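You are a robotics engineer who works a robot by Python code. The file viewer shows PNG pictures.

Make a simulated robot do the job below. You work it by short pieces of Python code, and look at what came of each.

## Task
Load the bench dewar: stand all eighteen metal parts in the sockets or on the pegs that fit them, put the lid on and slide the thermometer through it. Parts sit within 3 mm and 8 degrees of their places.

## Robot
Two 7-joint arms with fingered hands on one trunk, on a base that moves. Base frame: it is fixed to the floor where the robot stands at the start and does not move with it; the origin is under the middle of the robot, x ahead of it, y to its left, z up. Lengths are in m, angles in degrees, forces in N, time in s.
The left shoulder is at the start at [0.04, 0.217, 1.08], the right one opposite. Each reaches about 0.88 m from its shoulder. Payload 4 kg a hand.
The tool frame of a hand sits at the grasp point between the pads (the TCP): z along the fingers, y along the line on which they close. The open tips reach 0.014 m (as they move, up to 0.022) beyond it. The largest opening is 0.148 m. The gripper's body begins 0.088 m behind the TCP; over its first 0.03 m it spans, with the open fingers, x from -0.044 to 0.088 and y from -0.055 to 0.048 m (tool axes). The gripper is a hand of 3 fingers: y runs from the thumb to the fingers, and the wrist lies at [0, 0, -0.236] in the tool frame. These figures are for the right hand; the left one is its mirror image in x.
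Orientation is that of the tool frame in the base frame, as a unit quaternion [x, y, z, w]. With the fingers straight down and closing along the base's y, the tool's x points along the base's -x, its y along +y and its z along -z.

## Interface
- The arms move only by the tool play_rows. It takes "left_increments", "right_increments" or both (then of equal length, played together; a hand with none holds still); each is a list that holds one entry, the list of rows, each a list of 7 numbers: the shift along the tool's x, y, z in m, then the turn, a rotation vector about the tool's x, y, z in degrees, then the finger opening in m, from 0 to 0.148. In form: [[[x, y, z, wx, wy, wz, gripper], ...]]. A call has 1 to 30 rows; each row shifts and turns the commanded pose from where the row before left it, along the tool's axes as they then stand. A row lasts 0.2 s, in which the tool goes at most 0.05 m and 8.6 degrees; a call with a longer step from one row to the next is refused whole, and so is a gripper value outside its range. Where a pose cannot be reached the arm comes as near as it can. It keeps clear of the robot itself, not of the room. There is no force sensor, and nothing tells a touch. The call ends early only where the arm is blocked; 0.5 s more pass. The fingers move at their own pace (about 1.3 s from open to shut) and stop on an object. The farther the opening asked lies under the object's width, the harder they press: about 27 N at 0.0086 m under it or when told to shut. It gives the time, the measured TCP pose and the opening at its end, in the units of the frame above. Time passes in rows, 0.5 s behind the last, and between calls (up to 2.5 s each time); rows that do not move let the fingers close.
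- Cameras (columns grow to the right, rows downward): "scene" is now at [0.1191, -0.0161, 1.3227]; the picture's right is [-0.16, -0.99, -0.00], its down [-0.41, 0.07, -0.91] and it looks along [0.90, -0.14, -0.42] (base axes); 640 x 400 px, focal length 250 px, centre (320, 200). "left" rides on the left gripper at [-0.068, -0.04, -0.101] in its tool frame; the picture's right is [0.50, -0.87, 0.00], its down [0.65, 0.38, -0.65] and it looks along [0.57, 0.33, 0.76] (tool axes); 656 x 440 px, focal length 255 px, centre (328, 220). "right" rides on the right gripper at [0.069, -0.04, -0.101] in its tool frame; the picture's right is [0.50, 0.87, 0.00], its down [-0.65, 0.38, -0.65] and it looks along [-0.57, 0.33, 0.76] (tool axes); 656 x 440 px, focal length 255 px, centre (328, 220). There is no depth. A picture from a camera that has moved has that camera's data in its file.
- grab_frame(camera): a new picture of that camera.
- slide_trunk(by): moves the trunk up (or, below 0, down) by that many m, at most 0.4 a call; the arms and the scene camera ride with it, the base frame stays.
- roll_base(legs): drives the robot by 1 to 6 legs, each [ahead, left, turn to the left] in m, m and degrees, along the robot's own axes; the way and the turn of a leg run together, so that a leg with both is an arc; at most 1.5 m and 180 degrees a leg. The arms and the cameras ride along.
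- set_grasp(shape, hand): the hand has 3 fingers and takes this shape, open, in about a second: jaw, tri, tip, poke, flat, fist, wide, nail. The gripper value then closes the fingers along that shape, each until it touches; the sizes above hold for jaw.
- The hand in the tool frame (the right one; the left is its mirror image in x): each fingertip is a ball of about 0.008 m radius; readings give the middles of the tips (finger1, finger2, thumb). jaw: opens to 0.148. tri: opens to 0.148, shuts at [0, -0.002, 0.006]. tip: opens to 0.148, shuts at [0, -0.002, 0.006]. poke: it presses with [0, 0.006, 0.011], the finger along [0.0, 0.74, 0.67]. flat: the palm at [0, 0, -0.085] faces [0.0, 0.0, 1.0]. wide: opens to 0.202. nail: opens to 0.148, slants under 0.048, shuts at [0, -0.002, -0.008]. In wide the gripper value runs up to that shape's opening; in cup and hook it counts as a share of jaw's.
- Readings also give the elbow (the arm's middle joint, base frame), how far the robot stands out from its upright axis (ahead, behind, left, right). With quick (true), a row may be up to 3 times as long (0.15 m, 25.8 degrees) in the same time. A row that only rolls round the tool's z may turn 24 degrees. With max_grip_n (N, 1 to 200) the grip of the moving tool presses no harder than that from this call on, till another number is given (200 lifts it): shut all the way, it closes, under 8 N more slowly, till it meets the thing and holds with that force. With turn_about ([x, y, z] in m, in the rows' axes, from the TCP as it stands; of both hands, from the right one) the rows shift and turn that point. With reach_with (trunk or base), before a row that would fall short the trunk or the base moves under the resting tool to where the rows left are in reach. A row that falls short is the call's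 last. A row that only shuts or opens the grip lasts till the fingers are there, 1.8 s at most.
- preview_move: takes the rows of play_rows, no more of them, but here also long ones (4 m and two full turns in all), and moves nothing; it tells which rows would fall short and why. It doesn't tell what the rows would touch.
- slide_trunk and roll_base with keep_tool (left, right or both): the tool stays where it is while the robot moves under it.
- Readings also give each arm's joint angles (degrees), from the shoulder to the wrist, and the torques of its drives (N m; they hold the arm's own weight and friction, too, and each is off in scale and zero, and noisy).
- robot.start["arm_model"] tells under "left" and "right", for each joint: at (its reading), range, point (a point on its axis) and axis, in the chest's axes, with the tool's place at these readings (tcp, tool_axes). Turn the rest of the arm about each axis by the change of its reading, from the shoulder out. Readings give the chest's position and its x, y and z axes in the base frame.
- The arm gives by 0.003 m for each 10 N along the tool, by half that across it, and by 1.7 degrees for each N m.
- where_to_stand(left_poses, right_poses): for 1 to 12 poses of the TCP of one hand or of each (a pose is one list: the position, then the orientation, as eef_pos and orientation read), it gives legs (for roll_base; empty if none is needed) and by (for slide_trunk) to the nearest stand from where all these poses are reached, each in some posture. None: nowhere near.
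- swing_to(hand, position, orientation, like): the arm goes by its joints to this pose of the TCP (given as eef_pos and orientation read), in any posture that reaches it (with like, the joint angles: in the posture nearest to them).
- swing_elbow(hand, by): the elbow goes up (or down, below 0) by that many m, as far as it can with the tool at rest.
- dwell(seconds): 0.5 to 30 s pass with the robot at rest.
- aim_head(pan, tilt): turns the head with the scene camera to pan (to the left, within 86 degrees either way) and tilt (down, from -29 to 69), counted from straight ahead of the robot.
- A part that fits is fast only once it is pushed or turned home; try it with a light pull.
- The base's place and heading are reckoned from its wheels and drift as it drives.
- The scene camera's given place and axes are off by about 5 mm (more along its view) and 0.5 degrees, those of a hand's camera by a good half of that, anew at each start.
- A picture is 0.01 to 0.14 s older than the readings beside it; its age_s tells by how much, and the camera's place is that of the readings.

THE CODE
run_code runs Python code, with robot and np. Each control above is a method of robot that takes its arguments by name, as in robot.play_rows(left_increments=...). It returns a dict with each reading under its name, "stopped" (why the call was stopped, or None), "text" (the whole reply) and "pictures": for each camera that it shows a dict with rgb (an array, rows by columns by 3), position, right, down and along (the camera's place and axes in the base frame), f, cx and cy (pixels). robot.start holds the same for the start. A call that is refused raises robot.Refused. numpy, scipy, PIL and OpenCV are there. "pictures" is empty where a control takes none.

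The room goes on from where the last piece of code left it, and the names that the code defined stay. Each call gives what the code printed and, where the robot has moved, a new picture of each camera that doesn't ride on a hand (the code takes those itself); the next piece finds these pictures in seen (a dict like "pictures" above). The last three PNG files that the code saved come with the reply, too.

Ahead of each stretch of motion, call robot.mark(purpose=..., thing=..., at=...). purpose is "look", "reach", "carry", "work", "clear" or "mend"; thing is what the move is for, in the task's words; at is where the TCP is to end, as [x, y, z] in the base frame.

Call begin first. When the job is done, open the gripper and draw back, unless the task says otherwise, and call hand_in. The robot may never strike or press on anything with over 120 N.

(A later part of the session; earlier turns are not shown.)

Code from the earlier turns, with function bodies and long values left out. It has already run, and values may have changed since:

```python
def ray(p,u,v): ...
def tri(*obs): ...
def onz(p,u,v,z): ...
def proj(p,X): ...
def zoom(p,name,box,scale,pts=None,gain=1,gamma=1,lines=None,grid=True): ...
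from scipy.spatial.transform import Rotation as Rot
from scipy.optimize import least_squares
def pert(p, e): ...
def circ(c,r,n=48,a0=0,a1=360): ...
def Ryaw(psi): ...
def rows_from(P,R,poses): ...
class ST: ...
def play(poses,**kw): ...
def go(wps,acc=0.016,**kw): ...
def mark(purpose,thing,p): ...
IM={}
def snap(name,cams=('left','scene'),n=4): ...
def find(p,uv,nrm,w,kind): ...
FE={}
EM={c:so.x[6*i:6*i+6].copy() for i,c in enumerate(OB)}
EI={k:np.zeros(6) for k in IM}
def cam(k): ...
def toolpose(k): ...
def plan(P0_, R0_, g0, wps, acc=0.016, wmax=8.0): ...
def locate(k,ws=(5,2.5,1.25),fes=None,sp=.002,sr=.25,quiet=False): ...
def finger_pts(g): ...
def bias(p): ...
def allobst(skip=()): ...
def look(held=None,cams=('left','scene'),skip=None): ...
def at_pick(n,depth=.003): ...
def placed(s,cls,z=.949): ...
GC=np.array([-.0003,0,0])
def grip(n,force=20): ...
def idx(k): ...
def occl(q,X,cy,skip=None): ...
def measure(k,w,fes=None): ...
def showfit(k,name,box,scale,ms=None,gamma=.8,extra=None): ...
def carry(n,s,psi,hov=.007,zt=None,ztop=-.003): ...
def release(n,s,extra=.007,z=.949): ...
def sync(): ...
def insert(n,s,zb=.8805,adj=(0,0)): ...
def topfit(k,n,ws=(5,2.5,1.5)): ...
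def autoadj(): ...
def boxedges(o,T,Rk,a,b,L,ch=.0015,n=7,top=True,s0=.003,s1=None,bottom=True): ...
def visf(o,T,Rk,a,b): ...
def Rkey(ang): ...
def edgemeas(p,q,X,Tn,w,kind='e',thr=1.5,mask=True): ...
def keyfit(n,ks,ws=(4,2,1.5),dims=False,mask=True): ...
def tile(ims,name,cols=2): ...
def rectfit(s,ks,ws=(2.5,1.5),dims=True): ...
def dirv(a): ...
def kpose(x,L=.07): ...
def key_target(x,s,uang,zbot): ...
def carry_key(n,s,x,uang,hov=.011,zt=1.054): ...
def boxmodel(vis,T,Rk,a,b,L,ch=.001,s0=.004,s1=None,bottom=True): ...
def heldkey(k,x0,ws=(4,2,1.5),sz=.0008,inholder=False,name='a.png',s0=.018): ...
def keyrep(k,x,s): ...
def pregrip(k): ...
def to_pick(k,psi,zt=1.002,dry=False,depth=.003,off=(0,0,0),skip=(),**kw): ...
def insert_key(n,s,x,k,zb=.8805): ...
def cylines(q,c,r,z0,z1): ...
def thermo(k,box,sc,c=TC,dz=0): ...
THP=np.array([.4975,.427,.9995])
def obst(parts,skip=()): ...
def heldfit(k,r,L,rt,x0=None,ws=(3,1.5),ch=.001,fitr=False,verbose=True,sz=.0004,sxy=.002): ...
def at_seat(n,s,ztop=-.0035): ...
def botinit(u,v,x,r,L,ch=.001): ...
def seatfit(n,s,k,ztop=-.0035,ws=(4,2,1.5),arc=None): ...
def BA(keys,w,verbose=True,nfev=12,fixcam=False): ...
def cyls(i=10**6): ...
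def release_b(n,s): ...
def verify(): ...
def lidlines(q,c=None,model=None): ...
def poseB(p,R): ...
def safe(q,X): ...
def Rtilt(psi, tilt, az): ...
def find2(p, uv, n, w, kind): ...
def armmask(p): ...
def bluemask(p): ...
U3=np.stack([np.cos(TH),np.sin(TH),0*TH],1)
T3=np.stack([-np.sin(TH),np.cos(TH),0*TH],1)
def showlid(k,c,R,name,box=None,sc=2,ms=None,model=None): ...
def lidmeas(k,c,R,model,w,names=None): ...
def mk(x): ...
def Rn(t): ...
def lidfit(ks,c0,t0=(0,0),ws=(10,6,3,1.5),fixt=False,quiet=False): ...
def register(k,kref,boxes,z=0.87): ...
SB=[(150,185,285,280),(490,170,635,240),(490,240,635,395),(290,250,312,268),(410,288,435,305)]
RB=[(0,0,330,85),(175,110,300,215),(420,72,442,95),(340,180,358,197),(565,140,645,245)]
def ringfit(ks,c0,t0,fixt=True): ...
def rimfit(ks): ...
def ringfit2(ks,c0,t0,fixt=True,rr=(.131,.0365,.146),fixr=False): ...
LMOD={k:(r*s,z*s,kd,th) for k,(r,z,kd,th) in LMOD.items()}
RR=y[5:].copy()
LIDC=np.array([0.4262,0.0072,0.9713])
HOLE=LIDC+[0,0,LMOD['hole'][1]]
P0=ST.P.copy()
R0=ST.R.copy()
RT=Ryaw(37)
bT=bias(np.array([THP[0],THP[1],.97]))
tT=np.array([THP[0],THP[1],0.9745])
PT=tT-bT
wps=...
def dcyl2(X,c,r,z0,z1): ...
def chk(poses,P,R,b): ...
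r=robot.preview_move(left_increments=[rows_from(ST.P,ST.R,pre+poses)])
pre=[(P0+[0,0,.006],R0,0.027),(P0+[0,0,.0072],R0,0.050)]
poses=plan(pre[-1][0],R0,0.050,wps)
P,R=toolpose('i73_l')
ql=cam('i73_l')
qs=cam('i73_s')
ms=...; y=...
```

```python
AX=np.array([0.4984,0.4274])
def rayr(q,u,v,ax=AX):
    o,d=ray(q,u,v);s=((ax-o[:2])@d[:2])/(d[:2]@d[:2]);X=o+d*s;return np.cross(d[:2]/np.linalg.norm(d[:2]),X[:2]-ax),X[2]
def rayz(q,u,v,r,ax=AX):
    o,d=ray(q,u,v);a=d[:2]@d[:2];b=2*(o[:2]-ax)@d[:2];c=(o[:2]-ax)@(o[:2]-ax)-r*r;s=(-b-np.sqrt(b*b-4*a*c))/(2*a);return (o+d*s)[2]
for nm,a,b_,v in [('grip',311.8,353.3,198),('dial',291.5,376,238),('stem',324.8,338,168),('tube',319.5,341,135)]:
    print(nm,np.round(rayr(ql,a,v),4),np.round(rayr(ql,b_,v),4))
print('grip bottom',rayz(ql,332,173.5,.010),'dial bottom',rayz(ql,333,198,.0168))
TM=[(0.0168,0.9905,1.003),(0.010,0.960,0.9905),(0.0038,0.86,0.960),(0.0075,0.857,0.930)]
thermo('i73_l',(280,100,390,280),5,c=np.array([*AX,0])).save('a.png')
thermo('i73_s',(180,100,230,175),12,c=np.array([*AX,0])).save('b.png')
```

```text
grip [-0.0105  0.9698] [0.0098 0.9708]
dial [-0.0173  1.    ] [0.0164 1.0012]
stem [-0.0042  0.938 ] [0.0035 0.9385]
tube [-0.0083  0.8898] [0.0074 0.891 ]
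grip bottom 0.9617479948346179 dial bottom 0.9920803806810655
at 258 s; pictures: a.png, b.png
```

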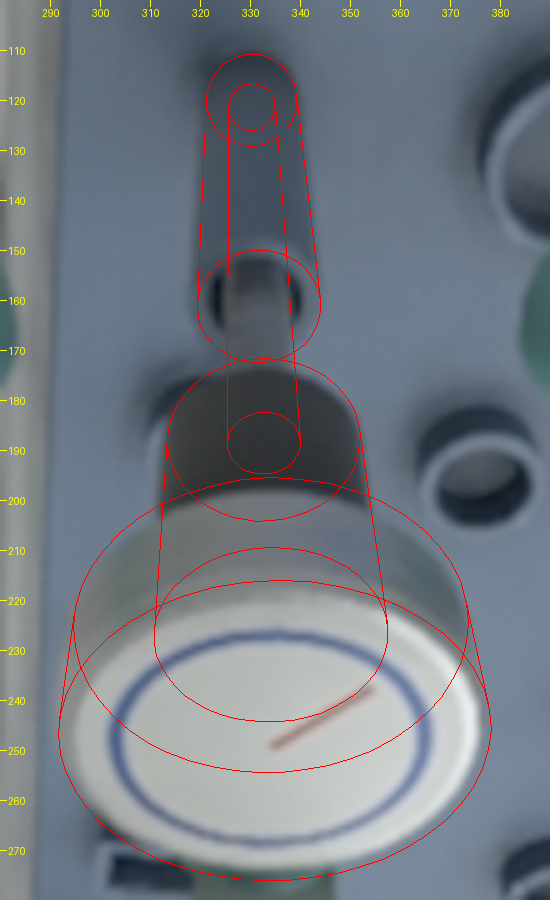

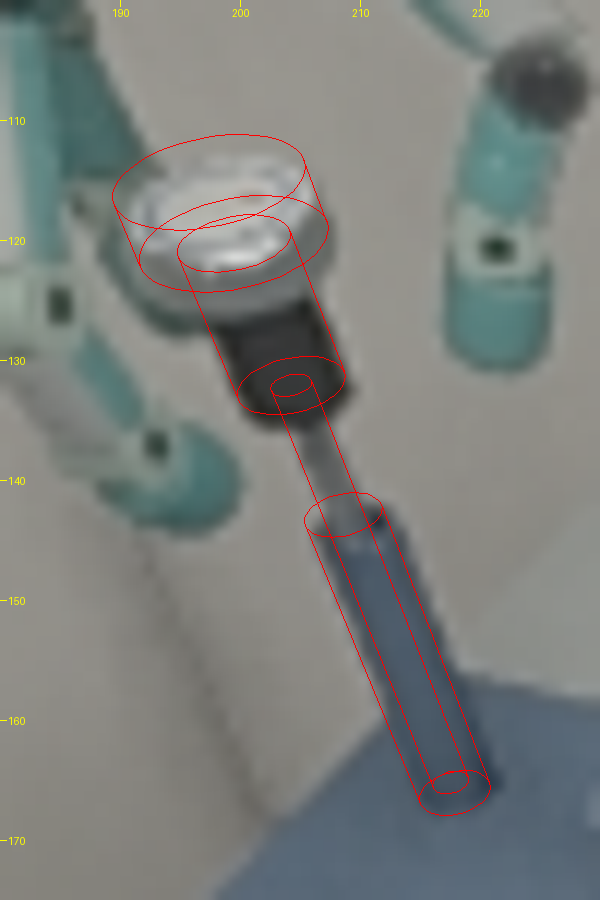

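```python
P,R=toolpose('i73_l');bT=P-ST.P
tT=np.array([0.4980,0.4273,0.9755])-RT@GC;PT=tT-bT;print('corr',PT-ST.P)
LT=0.1185
bH=np.array([.0006,.0035,.0035])
tH=HOLE+[0,0,.009+LT]-RT@GC;PH=tH-bH
wps=[dict(p=PT+[0,0,.075],v=.022,b=.004),dict(p=PT+[-.001,-.006,.118],v=.03,b=.025),dict(p=PT+[-.02,-.12,.152],v=.042,b=.06),dict(p=PH+[.001,.006,.012],v=.042,b=.012),dict(p=PH,v=.008)]
poses=plan(PT,RT,0.009,wps,acc=.013);print(len(poses))
for p,_,_ in poses: print((p+bT-[0,0,LT]).round(4))
r=robot.preview_move(left_increments=[rows_from(ST.P,ST.R,[(PT,RT,.009)]+poses)]);print(r['text'])
if 'every row is in reach' in r['text']:
    mark('reach','thermometer',tT)
    play([(PT,RT,0.040),(PT,RT,0.009)],max_grip_n=20)
    print(ST.last['left_fingertips'])
    if 0.012<ST.last['left_grip_width']<0.024:
        mark('carry','thermometer',tH)
        play(poses)
        snap('i74',('left','scene','right'),4)
        for k in ['i74_l','i74_s','i74_r']: EI[k]=np.zeros(6)
        register('i74_s','i69_s',SB);register('i74_r','i69_r',RB)
        zoom(IM['i74_l'],'a.png',(0,0,656,440),2,gamma=.7)
        zoom(IM['i74_s'],'b.png',(340,60,440,210),7,gamma=.7)
        zoom(IM['i74_r'],'c.png',(420,180,560,340),6,gamma=.7)
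```

```text
corr [0.0014 0.     0.0029]
19
[0.4978 0.4271 0.8673]
[0.4978 0.4271 0.888 ]
[0.4978 0.4271 0.9097]
[0.4977 0.427  0.9315]
[0.4971 0.4231 0.9584]
[0.4938 0.4036 0.9801]
[0.4876 0.3662 0.9914]
[0.4809 0.3265 1.0015]
[0.474  0.2861 1.0079]
[0.4668 0.2454 1.0107]
[0.4595 0.2045 1.0118]
[0.4522 0.1637 1.0129]
[0.445  0.1229 1.014 ]
[0.4377 0.0821 1.0151]
[0.4317 0.0483 1.016 ]
[0.4279 0.0271 1.0166]
[0.4261 0.0172 1.0155]
[0.425  0.0108 1.0111]
[0.4244 0.007  1.005 ]
every row is in reach
left fingertips at the last pose, as now bent (base frame): [[0.916, -0.44, 1.118], [0.854, -0.448, 1.118], [0.892, -0.498, 1.118]]
rows 2 t 259.2 stop None P [0.5005 0.4269 0.9759] err mm [1.7 3.2 1.1] yaw 36.8 rot err [ 0.16 -0.03 -0.22] grip 0.0161 q [115.3, 59.8, -103.8, 84.9, -121.2, 123.1, -71.3] chest z 1.0803
[[-0.013, 0.0074, 0.0047], [0.0145, 0.0085, 0.0055], [0.0007, -0.0128, 0.0052]]
rows 19 t 264.3 stop None P [0.4273 0.0085 1.1244] err mm [2.  5.  1.6] yaw 36.9 rot err [ 0.   0.  -0.1] grip 0.0163 q [118.8, 12.6, -77.8, 86.5, -114.7, 138.6, -24.3] chest z 1.0796
i74_s n 142 move [ 1.02  0.69 -1.2 ] [ 0.057 -0.033  0.035] mad 0.097 EI [ 0.6 -0.7  0.3] [-0.1  -0.02  0.03]
i74_r n 111 move [-1.33 -0.21 -0.22] [0.044 0.045 0.061] mad 0.057 EI [-0.2  1.6 -0.5] [0.16 0.04 0.1 ]
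at 264 s; pictures: scene, a.png, b.png, c.png
```

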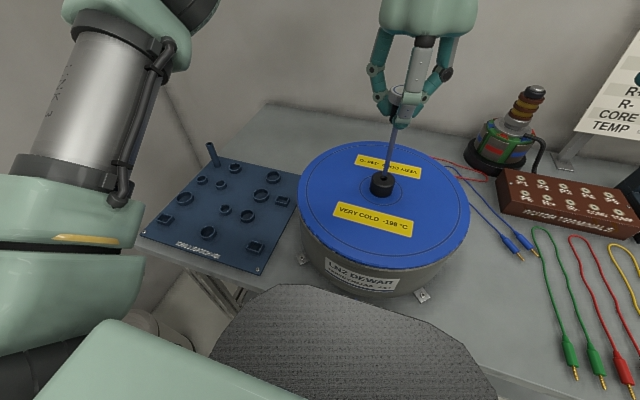

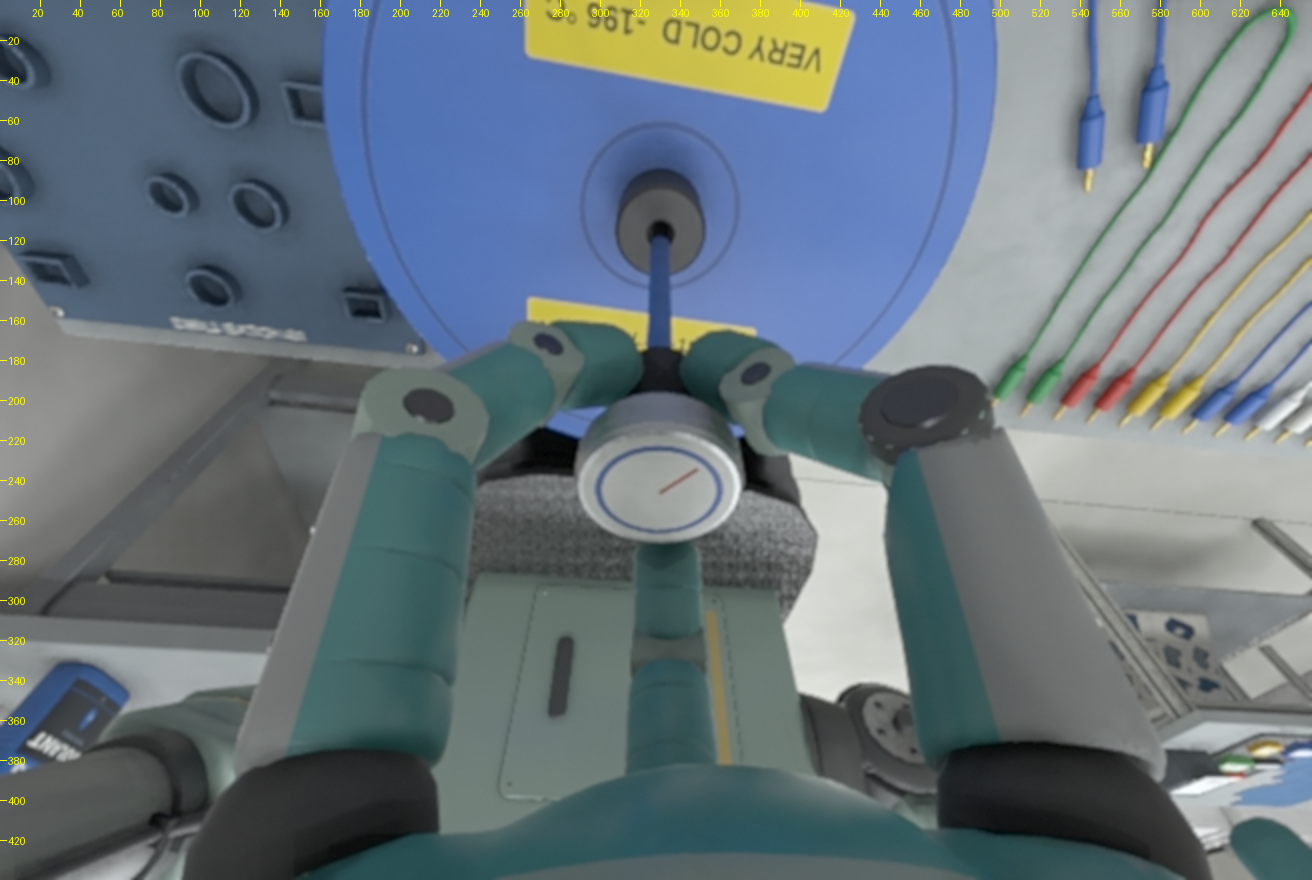

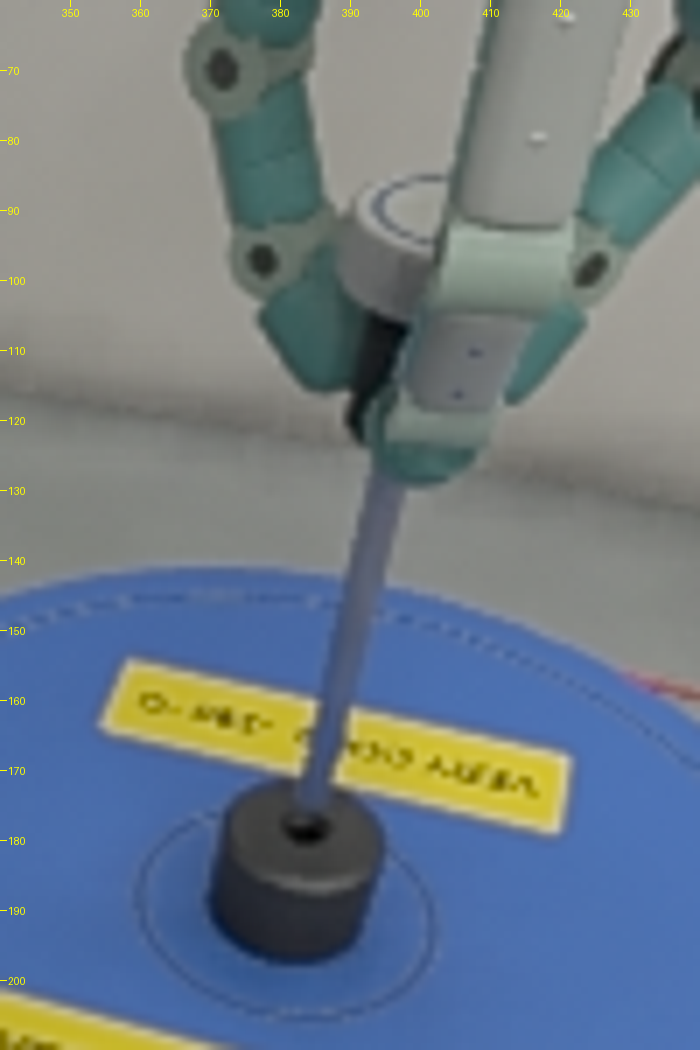

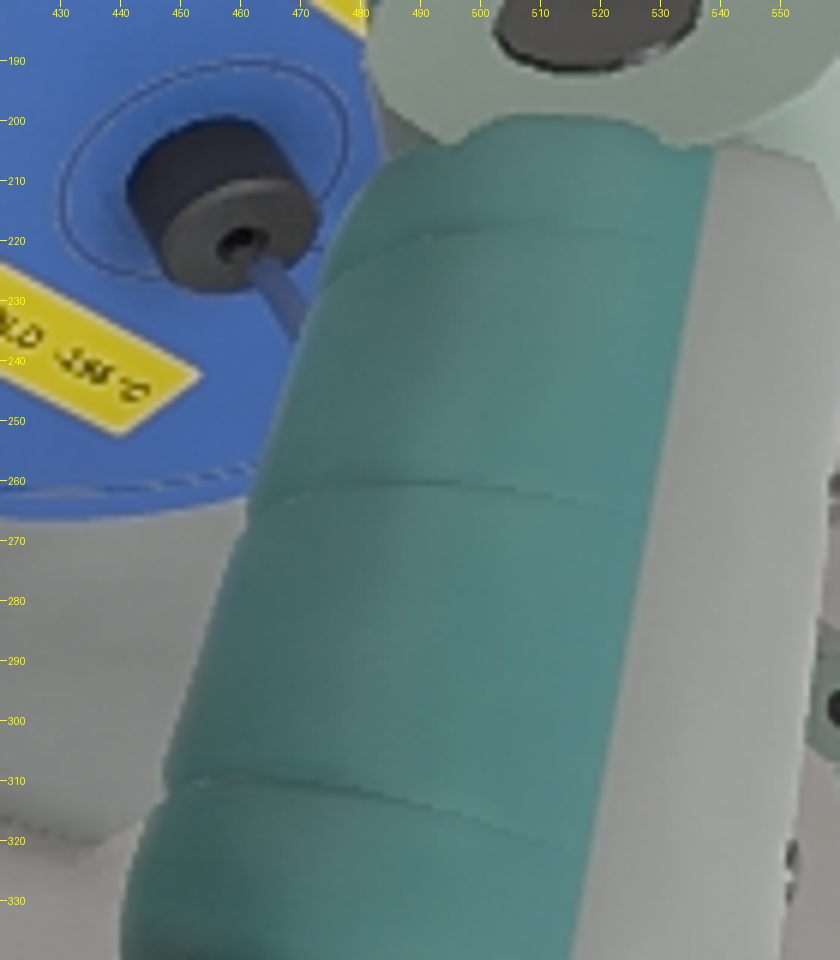

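```python
yl,_=ringfit2(['i74_s','i74_r'],LIDC,(0,0),True,rr=RR,fixr=True)
LIDC2=yl[:3].copy();HOLE=LIDC2+[0,0,LMOD['hole'][1]]
def camonlid(k,c=LIDC2,ws=(4,2.5,1.5,1.25)):
    M={'r2':(RR[0],0,'d',1.5),'r1':(RR[1],0,'d',1.5),'top':LMOD['top'],'hole':LMOD['hole']}
    for w in ws:
        ms=lidmeas(k,c,np.eye(3),M,w,None if w<2 else ['r1','r2'])
        def g(e,ret=False):
            q=pert(pert(IM[k],e),EM['left']);res=[e/np.array([.002]*3+[np.radians(.25)]*3)];info={}
            for name,u,uv,n in ms:
                d=((proj(q,c+u*M[name][0]+[0,0,M[name][1]])-uv)*n).sum(1);info[name]=(len(d),round(float(np.median(d)),2),round(float(np.median(abs(d))),2))
                d=d/(.3*max(1,w/2));res.append(np.sign(d)*np.sqrt(np.log1p(d*d))*.6)
            return info if ret else np.concatenate(res)
        EI[k]=least_squares(g,EI[k],x_scale=1e-3).x
    print(k,(EI[k][:3]*1e3).round(1),np.degrees(EI[k][3:]).round(2),g(EI[k],True))
camonlid('i74_l')
P,R=toolpose('i74_l');print('tool',P,P-ST.P,np.degrees(Rot.from_matrix(R@ST.R.T).as_rotvec()))
def dialfit(k,z0,r=None,c0=None):
    q=cam(k);P,R=toolpose(k);r=r or DRr
    y=np.array([P[0],P[1],z0]) if c0 is None else np.array(c0)
    for w in (8,4,2,1.25):
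        X=y+U3*r;uv=proj(q,X);d=proj(q,X+T3*1e-4)-uv;d/=np.linalg.norm(d,axis=1)[:,None];n=np.stack([d[:,1],-d[:,0]],1)
        pp=IM[k].setdefault('_bl2',{'rgb':np.repeat((np.asarray(IM[k]['rgb'],float)@[-1,0,1]+100)[...,None],3,2)})
        o,s=find(pp,uv,n,w,'r');ok=s>4;m=(uv+n*o[:,None])[ok]
        def g(y):
            d=((proj(q,y+U3[ok]*r)-m)*n[ok]).sum(1)/(.3*max(1,w/2));return np.sign(d)*np.sqrt(np.log1p(d*d))
        y=least_squares(g,y,x_scale=1e-3).x
    print('dial',y,'rel tool',y-P,ok.sum(),np.median(abs(g(y))));return y
DRr=0.0122
dl=dialfit('i74_l',P[2]+.025);dialfit('i74_l',P[2]+.025,.012);dialfit('i74_l',P[2]+.025,.0125)
ims=[]
for k,box in (('i74_l',(310,98,350,138)),('i74_s',(370,158,400,188)),('i74_r',(446,208,476,238))):
    q=cam(k);L=[proj(q,circ(HOLE,LMOD['hole'][0])),(proj(q,np.array([HOLE,HOLE+[0,0,.1]])),'cyan')]
    ims.append(zoom(IM[k],None,box,600/(box[2]-box[0]),gamma=.55,lines=L))
    ims.append(zoom(IM[k],None,box,600/(box[2]-box[0]),gamma=.55))
tile(ims[::2]+ims[1::2],'a.png',3)
```

```text
['i74_s', 'i74_r'] c [0.4263 0.0072 0.9713] tilt [0. 0.] r [0.1305 0.0363 0.146 ] {'sr2': (83, -0.01, 0.05), 'sr1': (90, -0.02, 0.07), 'sedge': (70, 0.28, 0.31), 'rr2': (52, 0.03, 0.07), 'rr1': (91, 0.01, 0.06), 'redge': (43, 0.06, 0.19)}
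i74_l [ 0.4 -1.2  0.8] [-0.05  0.02  0.01] {'r2': (50, 0.02, 0.04), 'r1': (116, -0.04, 0.05), 'top': (108, 0.27, 0.27), 'hole': (100, 0.23, 0.28)}
tool [0.4256 0.0074 1.1244] [0.0002 0.0039 0.0016] [-0.1255 -0.146  -0.0349]
dial [0.4253 0.0095 1.1511] rel tool [-0.0002  0.0021  0.0267] 120 0.5708414114669154
dial [0.4266 0.0097 1.1523] rel tool [0.001  0.0023 0.0279] 120 0.5708399390421368
dial [0.4235 0.0093 1.1493] rel tool [-0.0021  0.0019  0.0249] 120 0.5708436104494059
at 264 s; pictures: a.png
```

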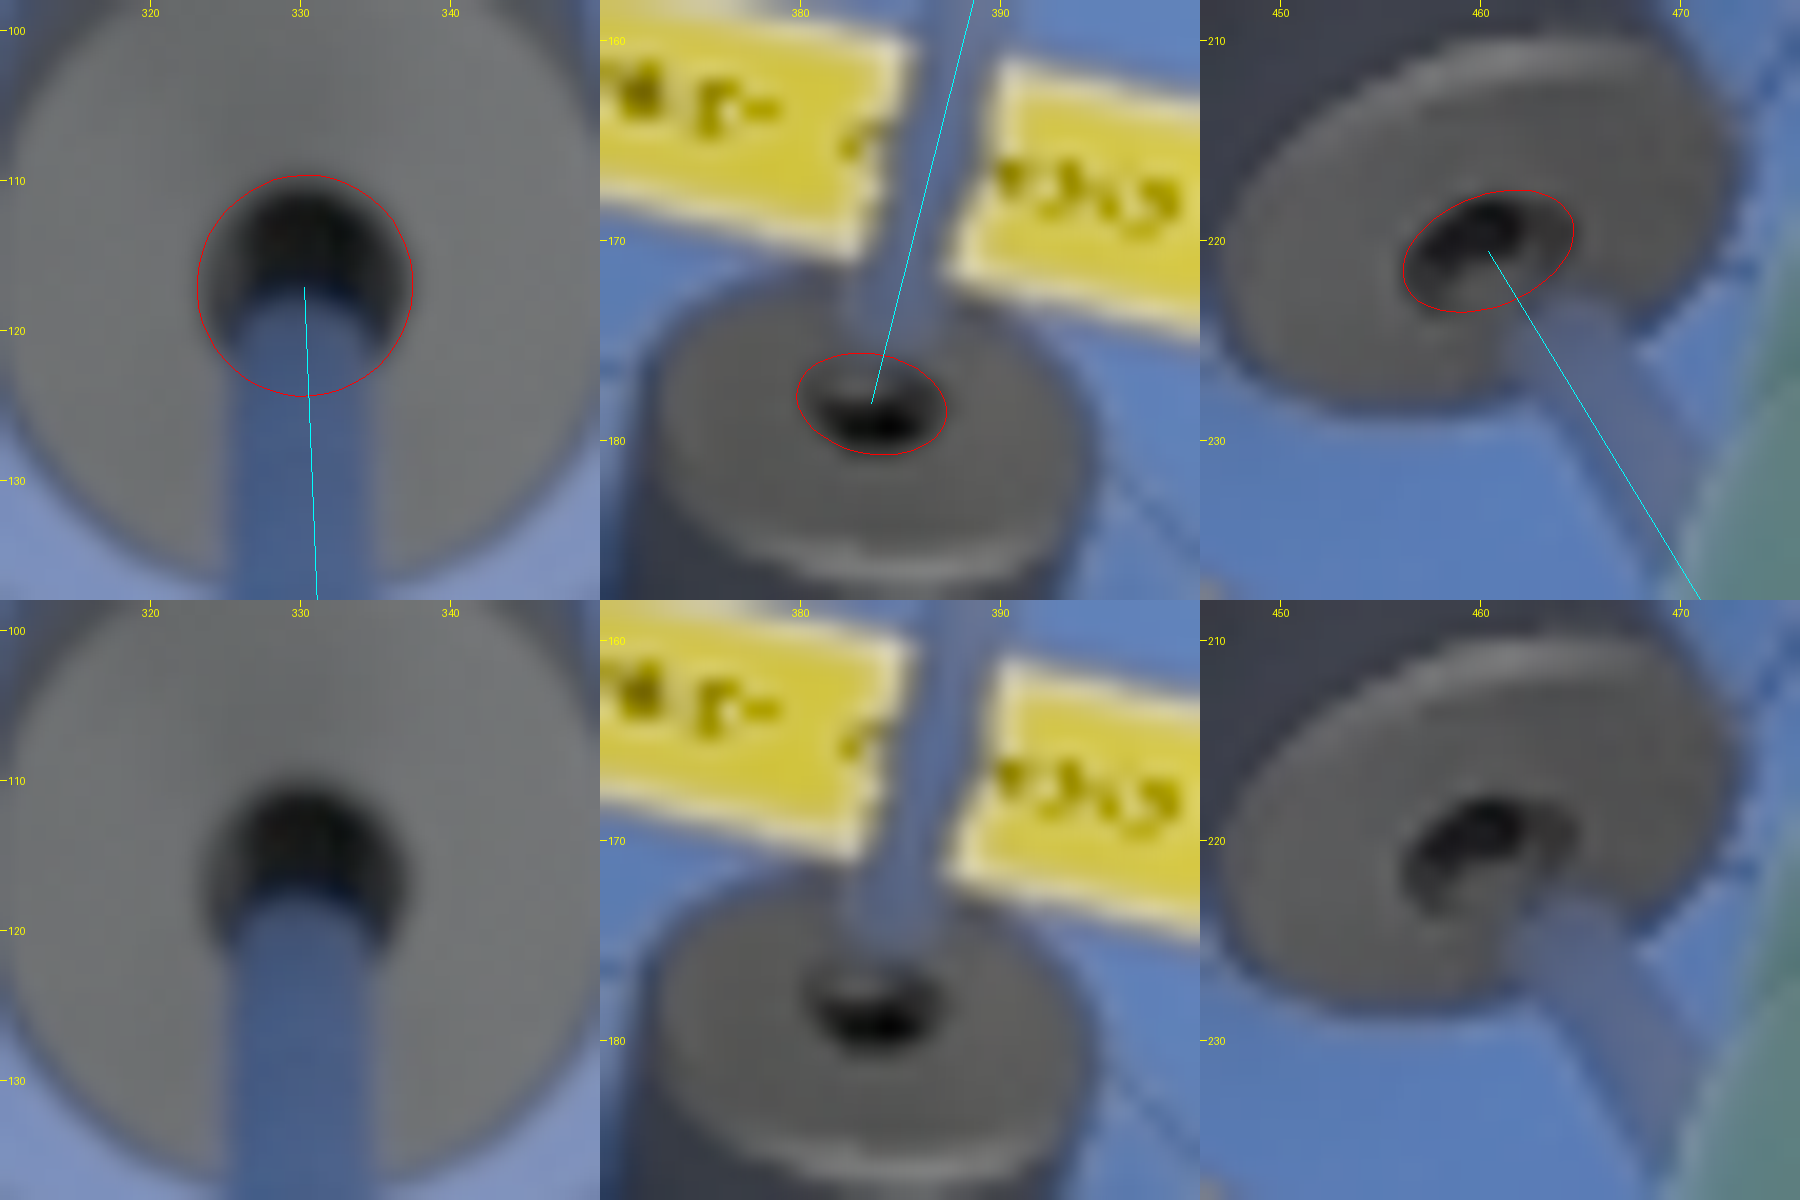

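```python
def stemfit(spec,y0,z0):
    y=np.array(y0,float)   # x,y at z0, slopes, radius
    for w in (2,1.25):
        ms=[]
        for k,zs in spec:
            q=cam(k)
            for sgn in (1,-1):
                C=np.stack([y[0]+y[2]*(zs-z0),y[1]+y[3]*(zs-z0),zs],1);v=C-q['position'];s=np.stack([v[:,1],-v[:,0],0*zs],1);s/=np.linalg.norm(s,axis=1)[:,None]
                ok,uv,n,wt=edgemeas(IM[k],q,C+sgn*s*y[4],np.tile([0,0,1.],(len(zs),1)),w,'e',2.5,mask=False);ms.append((q,zs[ok],sgn*s[ok],uv[ok],n[ok],k))
        def g(y,ret=False):
            ds=[((proj(q,np.stack([y[0]+y[2]*(zs-z0),y[1]+y[3]*(zs-z0),zs],1)+s*y[4])-uv)*n).sum(1) for q,zs,s,uv,n,k in ms]
            if ret: return [(m[-1],len(d),round(float(np.median(d)),2) if len(d) else None) for m,d in zip(ms,ds)]
            d=np.concatenate(ds)/.3
            top=(np.array([y[0]+y[2]*(1.12-z0),y[1]+y[3]*(1.12-z0)])-[P[0]+.0002,P[1]+.0015])/.0007
            return np.concatenate([np.sign(d)*np.sqrt(np.log1p(d*d))*.5,top])
        y=least_squares(g,y,x_scale=1e-3).x
    print(y[:2].round(4),'lean deg',np.degrees(y[2:4]).round(2),'r',y[4].round(4),g(y,True));return y
ys=stemfit([('i74_l',np.linspace(1.012,1.10,40)),('i74_s',np.linspace(1.012,1.095,40)),('i74_r',np.linspace(1.011,1.026,12))],[HOLE[0],HOLE[1]+.0004,0,.012,.004],1.007)
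ql,qs,qr=cam('i74_l'),cam('i74_s'),cam('i74_r')
print('tip z',rayz(ql,329.9,117.2,.0036,ys[:2]),rayz(qs,384.2,176.0,.0036,ys[:2]),rayz(qr,463,223.0,.0036,ys[:2]))
ax=ys[:2]+ys[2:4]*.1
print('grip bottom',rayz(ql,330,173.2,.0102,ax),'tool',P,'axis at tips',ys[:2]+ys[2:4]*(P[2]-.005-1.007))
zoom(IM['i74_l'],'a.png',(290,100,370,220),9,gamma=.55,lines=[proj(ql,np.array([[ys[0]+ys[2]*(z-1.007),ys[1]+ys[3]*(z-1.007),z] for z in(1.007,1.15)]))])
```

```text
[0.4248 0.0074] lean deg [0.2  0.83] r 0.0037 [('i74_l', 37, 0.07), ('i74_l', 37, 0.11), ('i74_s', 39, 0.25), ('i74_s', 40, 0.15), ('i74_r', 10, 0.12), ('i74_r', 12, -0.04)]
tip z 1.005075599234629 1.008355611435662 1.0088275619701164
grip bottom 1.1095087841216005 tool [0.4256 0.0074 1.1244] axis at tips [0.4252 0.009 ]
at 264 s; pictures: a.png
```

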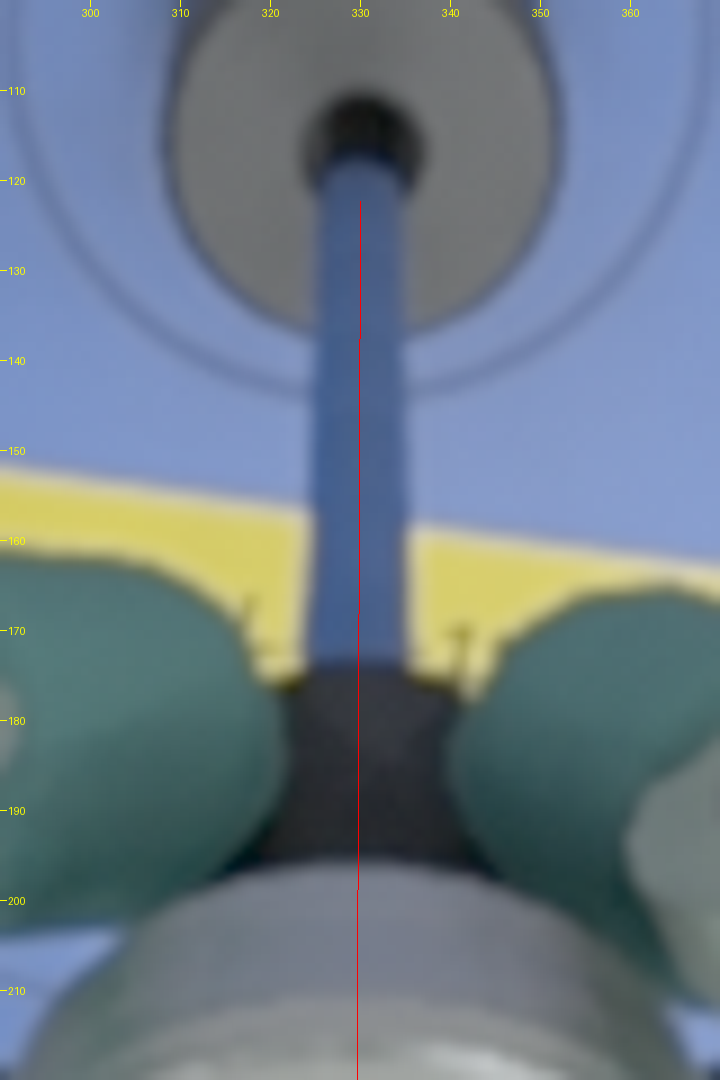

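```python
P,R=toolpose('i74_l');rel0=R.T@(dl-P)
tip=np.array([0.4254,0.0075,1.008])
dR=Rn(-np.radians([0.05,0.83]));RT2=dR@ST.R
P1=ST.P+np.array([HOLE[0]-tip[0],HOLE[1]-tip[1],0])+(dR@(P-tip)-(P-tip));print(P1-ST.P)
mark('work','thermometer',np.array([HOLE[0],HOLE[1],P[2]-.111]))
go([dict(p=P1+[0,0,-.003],R=RT2,v=.003,b=.001),dict(p=P1+[0,0,-.024],v=.006)],acc=.006)
snap('i75',('left',),2);EI['i75_l']=EI['i74_l'].copy();camonlid('i75_l',ws=(4,2.5))
P,R=toolpose('i75_l');d2=dialfit('i75_l',P[2]+.026,c0=P+R@rel0);slip=np.linalg.norm(R.T@(d2-P)-rel0)
print('tool',P,P-ST.P,'slip',slip,'dial vs hole',d2[:2]-HOLE[:2])
if slip<.0015 and abs(P[2]-ST.P[2]-.002)<.0025:
    e=np.clip(np.array([HOLE[0]-.0004-P[0],HOLE[1]-.0016-P[1],0]),-.0007,.0007);print('e',e)
    go([dict(p=P1+e+[0,0,-.098],v=.02,b=.004),dict(p=P1+e+[0,0,-.112],v=.007)],acc=.008)
    snap('i76',('left','scene','right'),4)
    for k in ['i76_l','i76_s','i76_r']: EI[k]=np.zeros(6)
    register('i76_s','i69_s',SB);register('i76_r','i69_r',RB)
    zoom(IM['i76_l'],'a.png',(0,0,656,440),2,gamma=.7)
    zoom(IM['i76_s'],'b.png',(345,130,425,210),10,gamma=.6)
    zoom(IM['i76_r'],'c.png',(420,180,500,270),10,gamma=.6)
else: zoom(IM['i75_l'],'a.png',(0,0,656,440),2,gamma=.7)
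```

```text
[ 0.0008 -0.0019 -0.    ]
rows 6 t 266.0 stop None P [0.4279 0.0047 1.0992] err mm [1.7 3.1 0.4] yaw 36.9 rot err [ 0.22 -0.09 -0.1 ] grip 0.0163 q [115.5, 12.2, -76.9, 89.2, -117.6, 138.7, -22.3] chest z 1.0793
i75_l [ 0.8 -0.   1.2] [-0.02 -0.01 -0.03] {'r2': (50, 0.05, 0.07), 'r1': (116, -0.06, 0.06)}
dial [0.4264 0.007  1.1267] rel tool [-0.0005  0.0016  0.0266] 120 0.4442296191451577
tool [0.4268 0.0053 1.1001] [0.0006 0.0037 0.0013] slip 0.000197518602395707 dial vs hole [ 0.     -0.0003]
e [-0.0007  0.0003  0.    ]
rows 8 t 268.0 stop None P [0.4276 0.0055 1.0162] err mm [2.1 3.6 5.4] yaw 37.0 rot err [ 0.09 -0.31  0.01] grip 0.0167 q [104.9, 14.0, -76.8, 99.5, -121.1, 131.7, -12.0] chest z 1.0795
i76_s n 143 move [ 0.75  1.18 -0.44] [0.042 0.003 0.046] mad 0.119 EI [ 0.1 -1.2  0.7] [-0.14  0.01  0.03]
i76_r n 111 move [-1.21 -0.4  -0.55] [0.024 0.036 0.049] mad 0.052 EI [0.2 2.  0.7] [0.14 0.08 0.06]
at 268 s; pictures: scene, a.png, b.png, c.png
```

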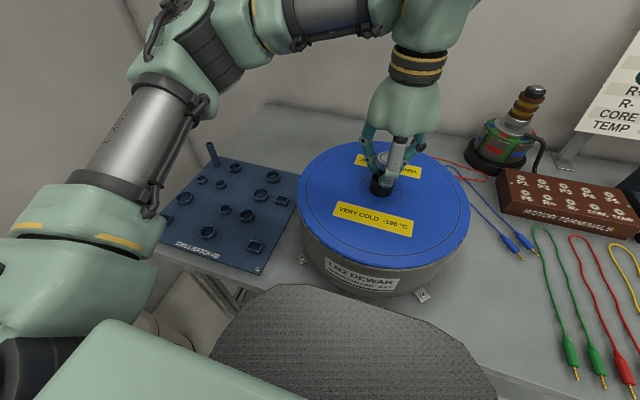

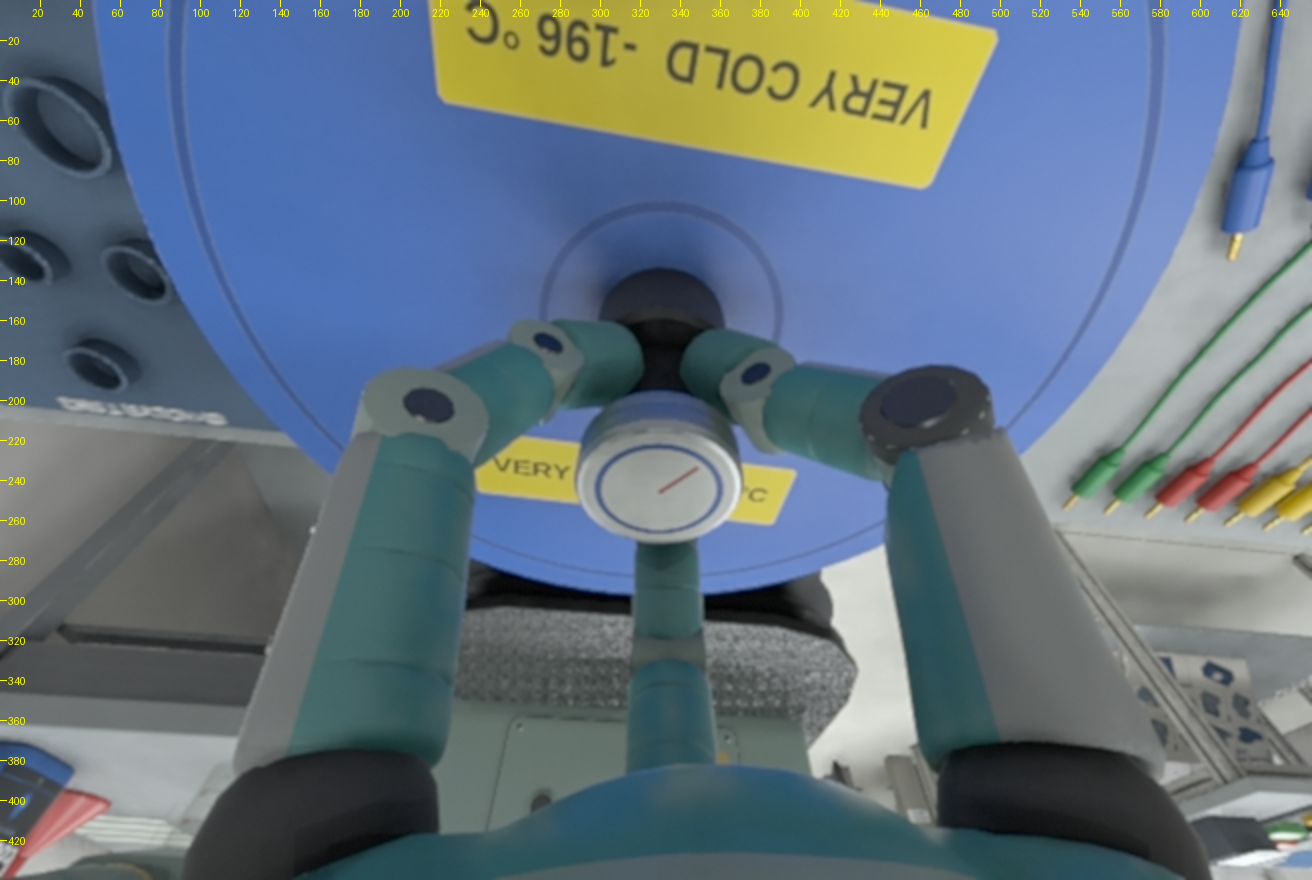

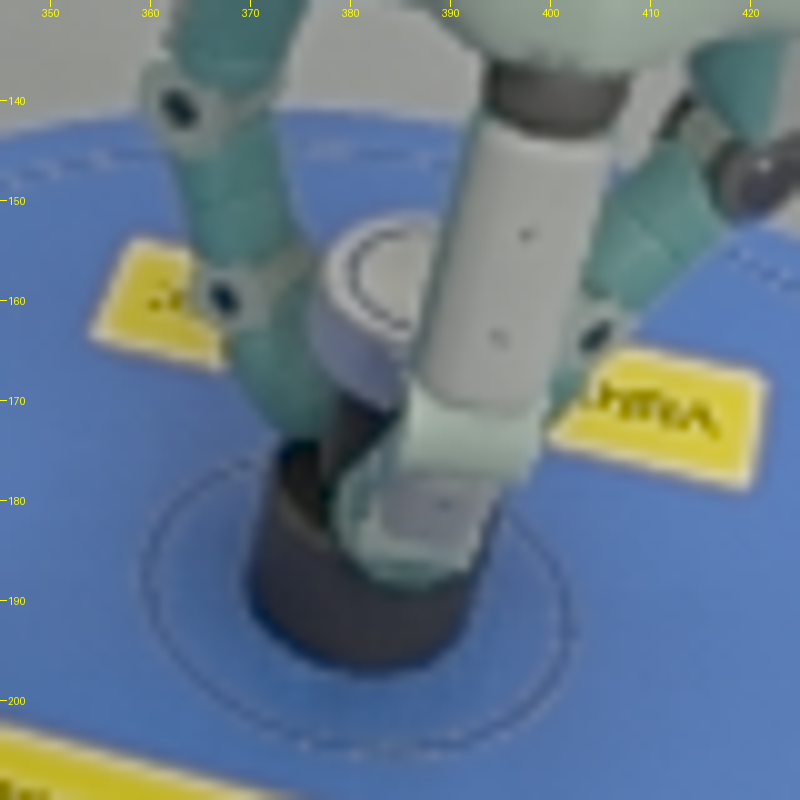

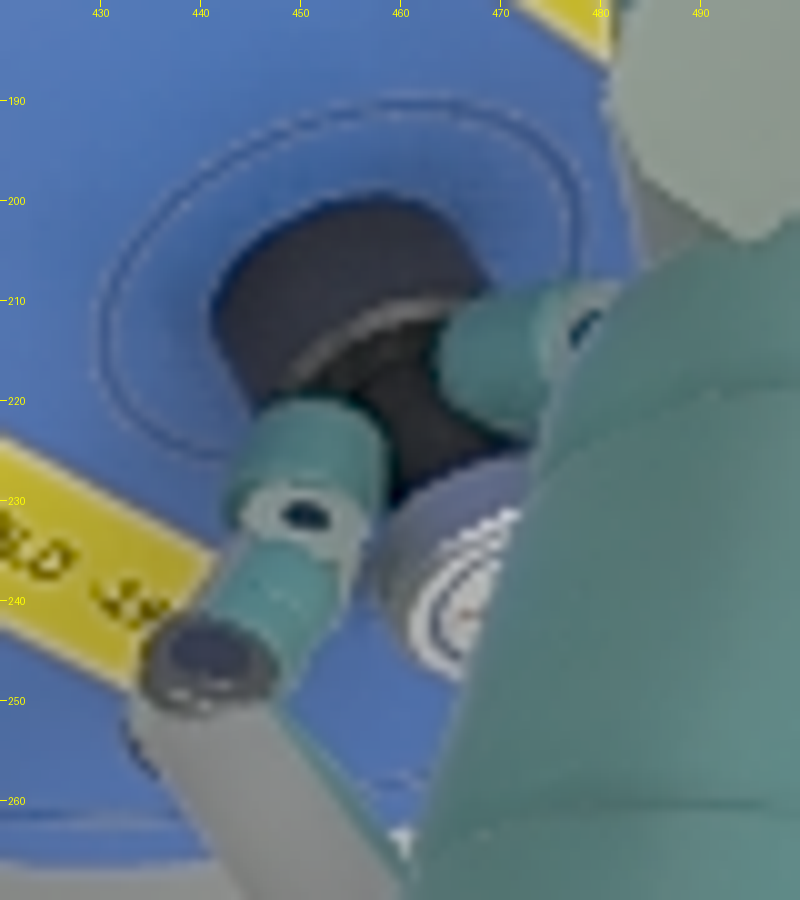

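```python
yl,_=ringfit2(['i76_s','i76_r'],LIDC,(0,0),False,rr=RR,fixr=True)
P,R=toolpose('i76_l');print('tool (readings)',P,P-ST.P)
c,t,ms=lidfit(['i76_l'],LIDC2,ws=(6,4,2.5,1.5));Pv=P-(c-LIDC2);print('tool by lid',Pv,Pv-ST.P)
d2=dialfit('i76_l',P[2]+.026,c0=P+R@rel0);d2=d2-(c-LIDC2);print('dial',d2,'grip bottom over knob',d2[2]-(dl[2]-1.1095)-HOLE[2])
P0=ST.P.copy();R0=ST.R.copy()
pre=[(P0+[0,0,.002],R0,0.056)]
wps=[dict(p=P0+[0,0,.055],v=.02,b=.004),dict(p=P0+[-.003,.01,.095],v=.03,b=.025),dict(p=[0.385,0.20,1.15],R=Ryaw(30),g=0.10,gat=.15,v=.04)]
poses=plan(pre[-1][0],R0,0.056,wps);print(len(poses))
Pf=pre[-1][0].copy();Pp=Pf.copy();b=np.array([.0008,.0035,.003])
for p,Rr,g in poses:
    d=9
    for t_ in (.25,.5,.75,1):
        Pf+=(Pp+(p-Pp)*t_-Pf)*.28;F=finger_pts(g);X=Pf+b+F[:,:3]@Rr.T;d=min(d,(dcyl2(X,HOLE,.0175,1.028,1.043)-F[:,3]).min())
    Pp=p;print(p.round(3),g,round(d*1e3,1))
print(robot.preview_move(left_increments=[rows_from(ST.P,ST.R,pre+poses)])['text'])
```

```text
['i76_s', 'i76_r'] c [0.4261 0.0074 0.9714] tilt [0.05 0.01] r [0.1305 0.0363 0.146 ] {'sr2': (84, 0.0, 0.03), 'sr1': (92, 0.01, 0.07), 'sedge': (59, 0.26, 0.3), 'rr2': (49, -0.02, 0.07), 'rr1': (86, -0.02, 0.07), 'redge': (38, -0.06, 0.18)}
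tool (readings) [0.4275 0.0061 1.0171] [0.002  0.0042 0.0063]
['i76_l'] c [0.426  0.0073 0.9721] tilt [-0.11  0.06] {'ledge': (42, 0.52), 'lr1i': (62, 0.08), 'lr2i': (62, 0.15), 'ltop': (14, 1.18), 'lhole': (37, 1.4), 'lr1o': (62, 0.08), 'lr2o': (61, 0.13)}
tool by lid [0.4277 0.006  1.0163] [0.0023 0.0041 0.0055]
dial [0.4282 0.008  1.0447] rel tool [0.0007 0.0019 0.0276] 120 0.1153295739958695
dial [0.4285 0.0079 1.0439] grip bottom over knob 0.003445764041883903
11
[0.425 0.002 1.024] 0.056 12.2
[0.425 0.002 1.043] 0.056 8.4
[0.425 0.002 1.062] 0.056 8.4
[0.424 0.007 1.085] 0.056 11.0
[0.42  0.023 1.107] 0.056 25.3
[0.414 0.057 1.116] 0.1 48.5
[0.406 0.093 1.125] 0.1 56.3
[0.399 0.13  1.133] 0.1 67.3
[0.392 0.165 1.142] 0.1 86.4
[0.387 0.189 1.148] 0.1 112.8
[0.385 0.2   1.15 ] 0.1 136.3
every row is in reach
left fingertips at the last pose, as now bent (base frame): [[0.962, -0.263, 1.147], [0.933, -0.262, 1.147], [0.948, -0.284, 1.147]]
at 268 s; pictures: scene
```

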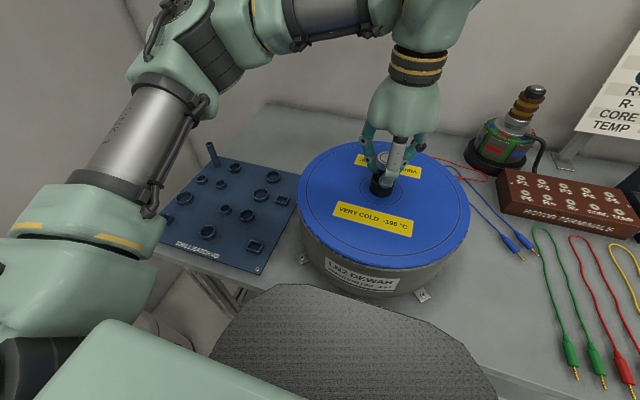

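```python
mark('clear','thermometer',np.array([0.386,0.203,1.153]))
play([(P0+[0,0,.003],R0,0.056)])
snap('i77',('left','scene','right'),4)
for k in ['i77_l','i77_s','i77_r']: EI[k]=np.zeros(6)
register('i77_s','i69_s',SB);register('i77_r','i69_r',RB)
P,R=toolpose('i77_l');c,t,ms=lidfit(['i77_l'],LIDC2,ws=(6,4,2.5,1.5));print('tool by lid',P-(c-LIDC2),P-(c-LIDC2)-ST.P)
d3=dialfit('i77_l',P[2]+.026,c0=d2)-(c-LIDC2);print('dial',d3)
zoom(IM['i77_l'],'a.png',(260,110,400,290),6,gamma=.45)
zoom(IM['i77_s'],'b.png',(355,140,415,205),13,gamma=.5)
zoom(IM['i77_r'],'c.png',(425,190,490,260),12,gamma=.5)
```

```text
rows 1 t 269.2 stop None P [0.4279 0.0061 1.014 ] err mm [2.4 4.2 0.2] yaw 36.9 rot err [ 0.15  0.01 -0.1 ] grip 0.057 q [104.9, 14.0, -77.0, 99.5, -121.1, 131.7, -12.0] chest z 1.0793
i77_s n 143 move [ 0.61  1.51 -0.27] [0.055 0.002 0.026] mad 0.126 EI [ 0.1 -0.6  0.4] [-0.1   0.02  0.02]
i77_r n 111 move [-0.95 -0.37 -0.31] [0.032 0.028 0.034] mad 0.057 EI [-0.1  1.5 -0.5] [0.19 0.   0.09]
['i77_l'] c [0.4262 0.0074 0.9707] tilt [ 0.05 -0.17] {'ledge': (40, 0.56), 'lr1i': (70, 0.08), 'lr2i': (61, 0.13), 'ltop': (66, 0.14), 'lhole': (20, 1.41), 'lr1o': (71, 0.08), 'lr2o': (61, 0.16)}
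tool by lid [0.4275 0.0063 1.0149] [0.002  0.0044 0.0011]
dial [0.4287 0.0078 1.0433] rel tool [0.0014 0.0013 0.0291] 120 0.119454320038522
dial [0.4289 0.0076 1.044 ]
at 269 s; pictures: scene, a.png, b.png, c.png
```

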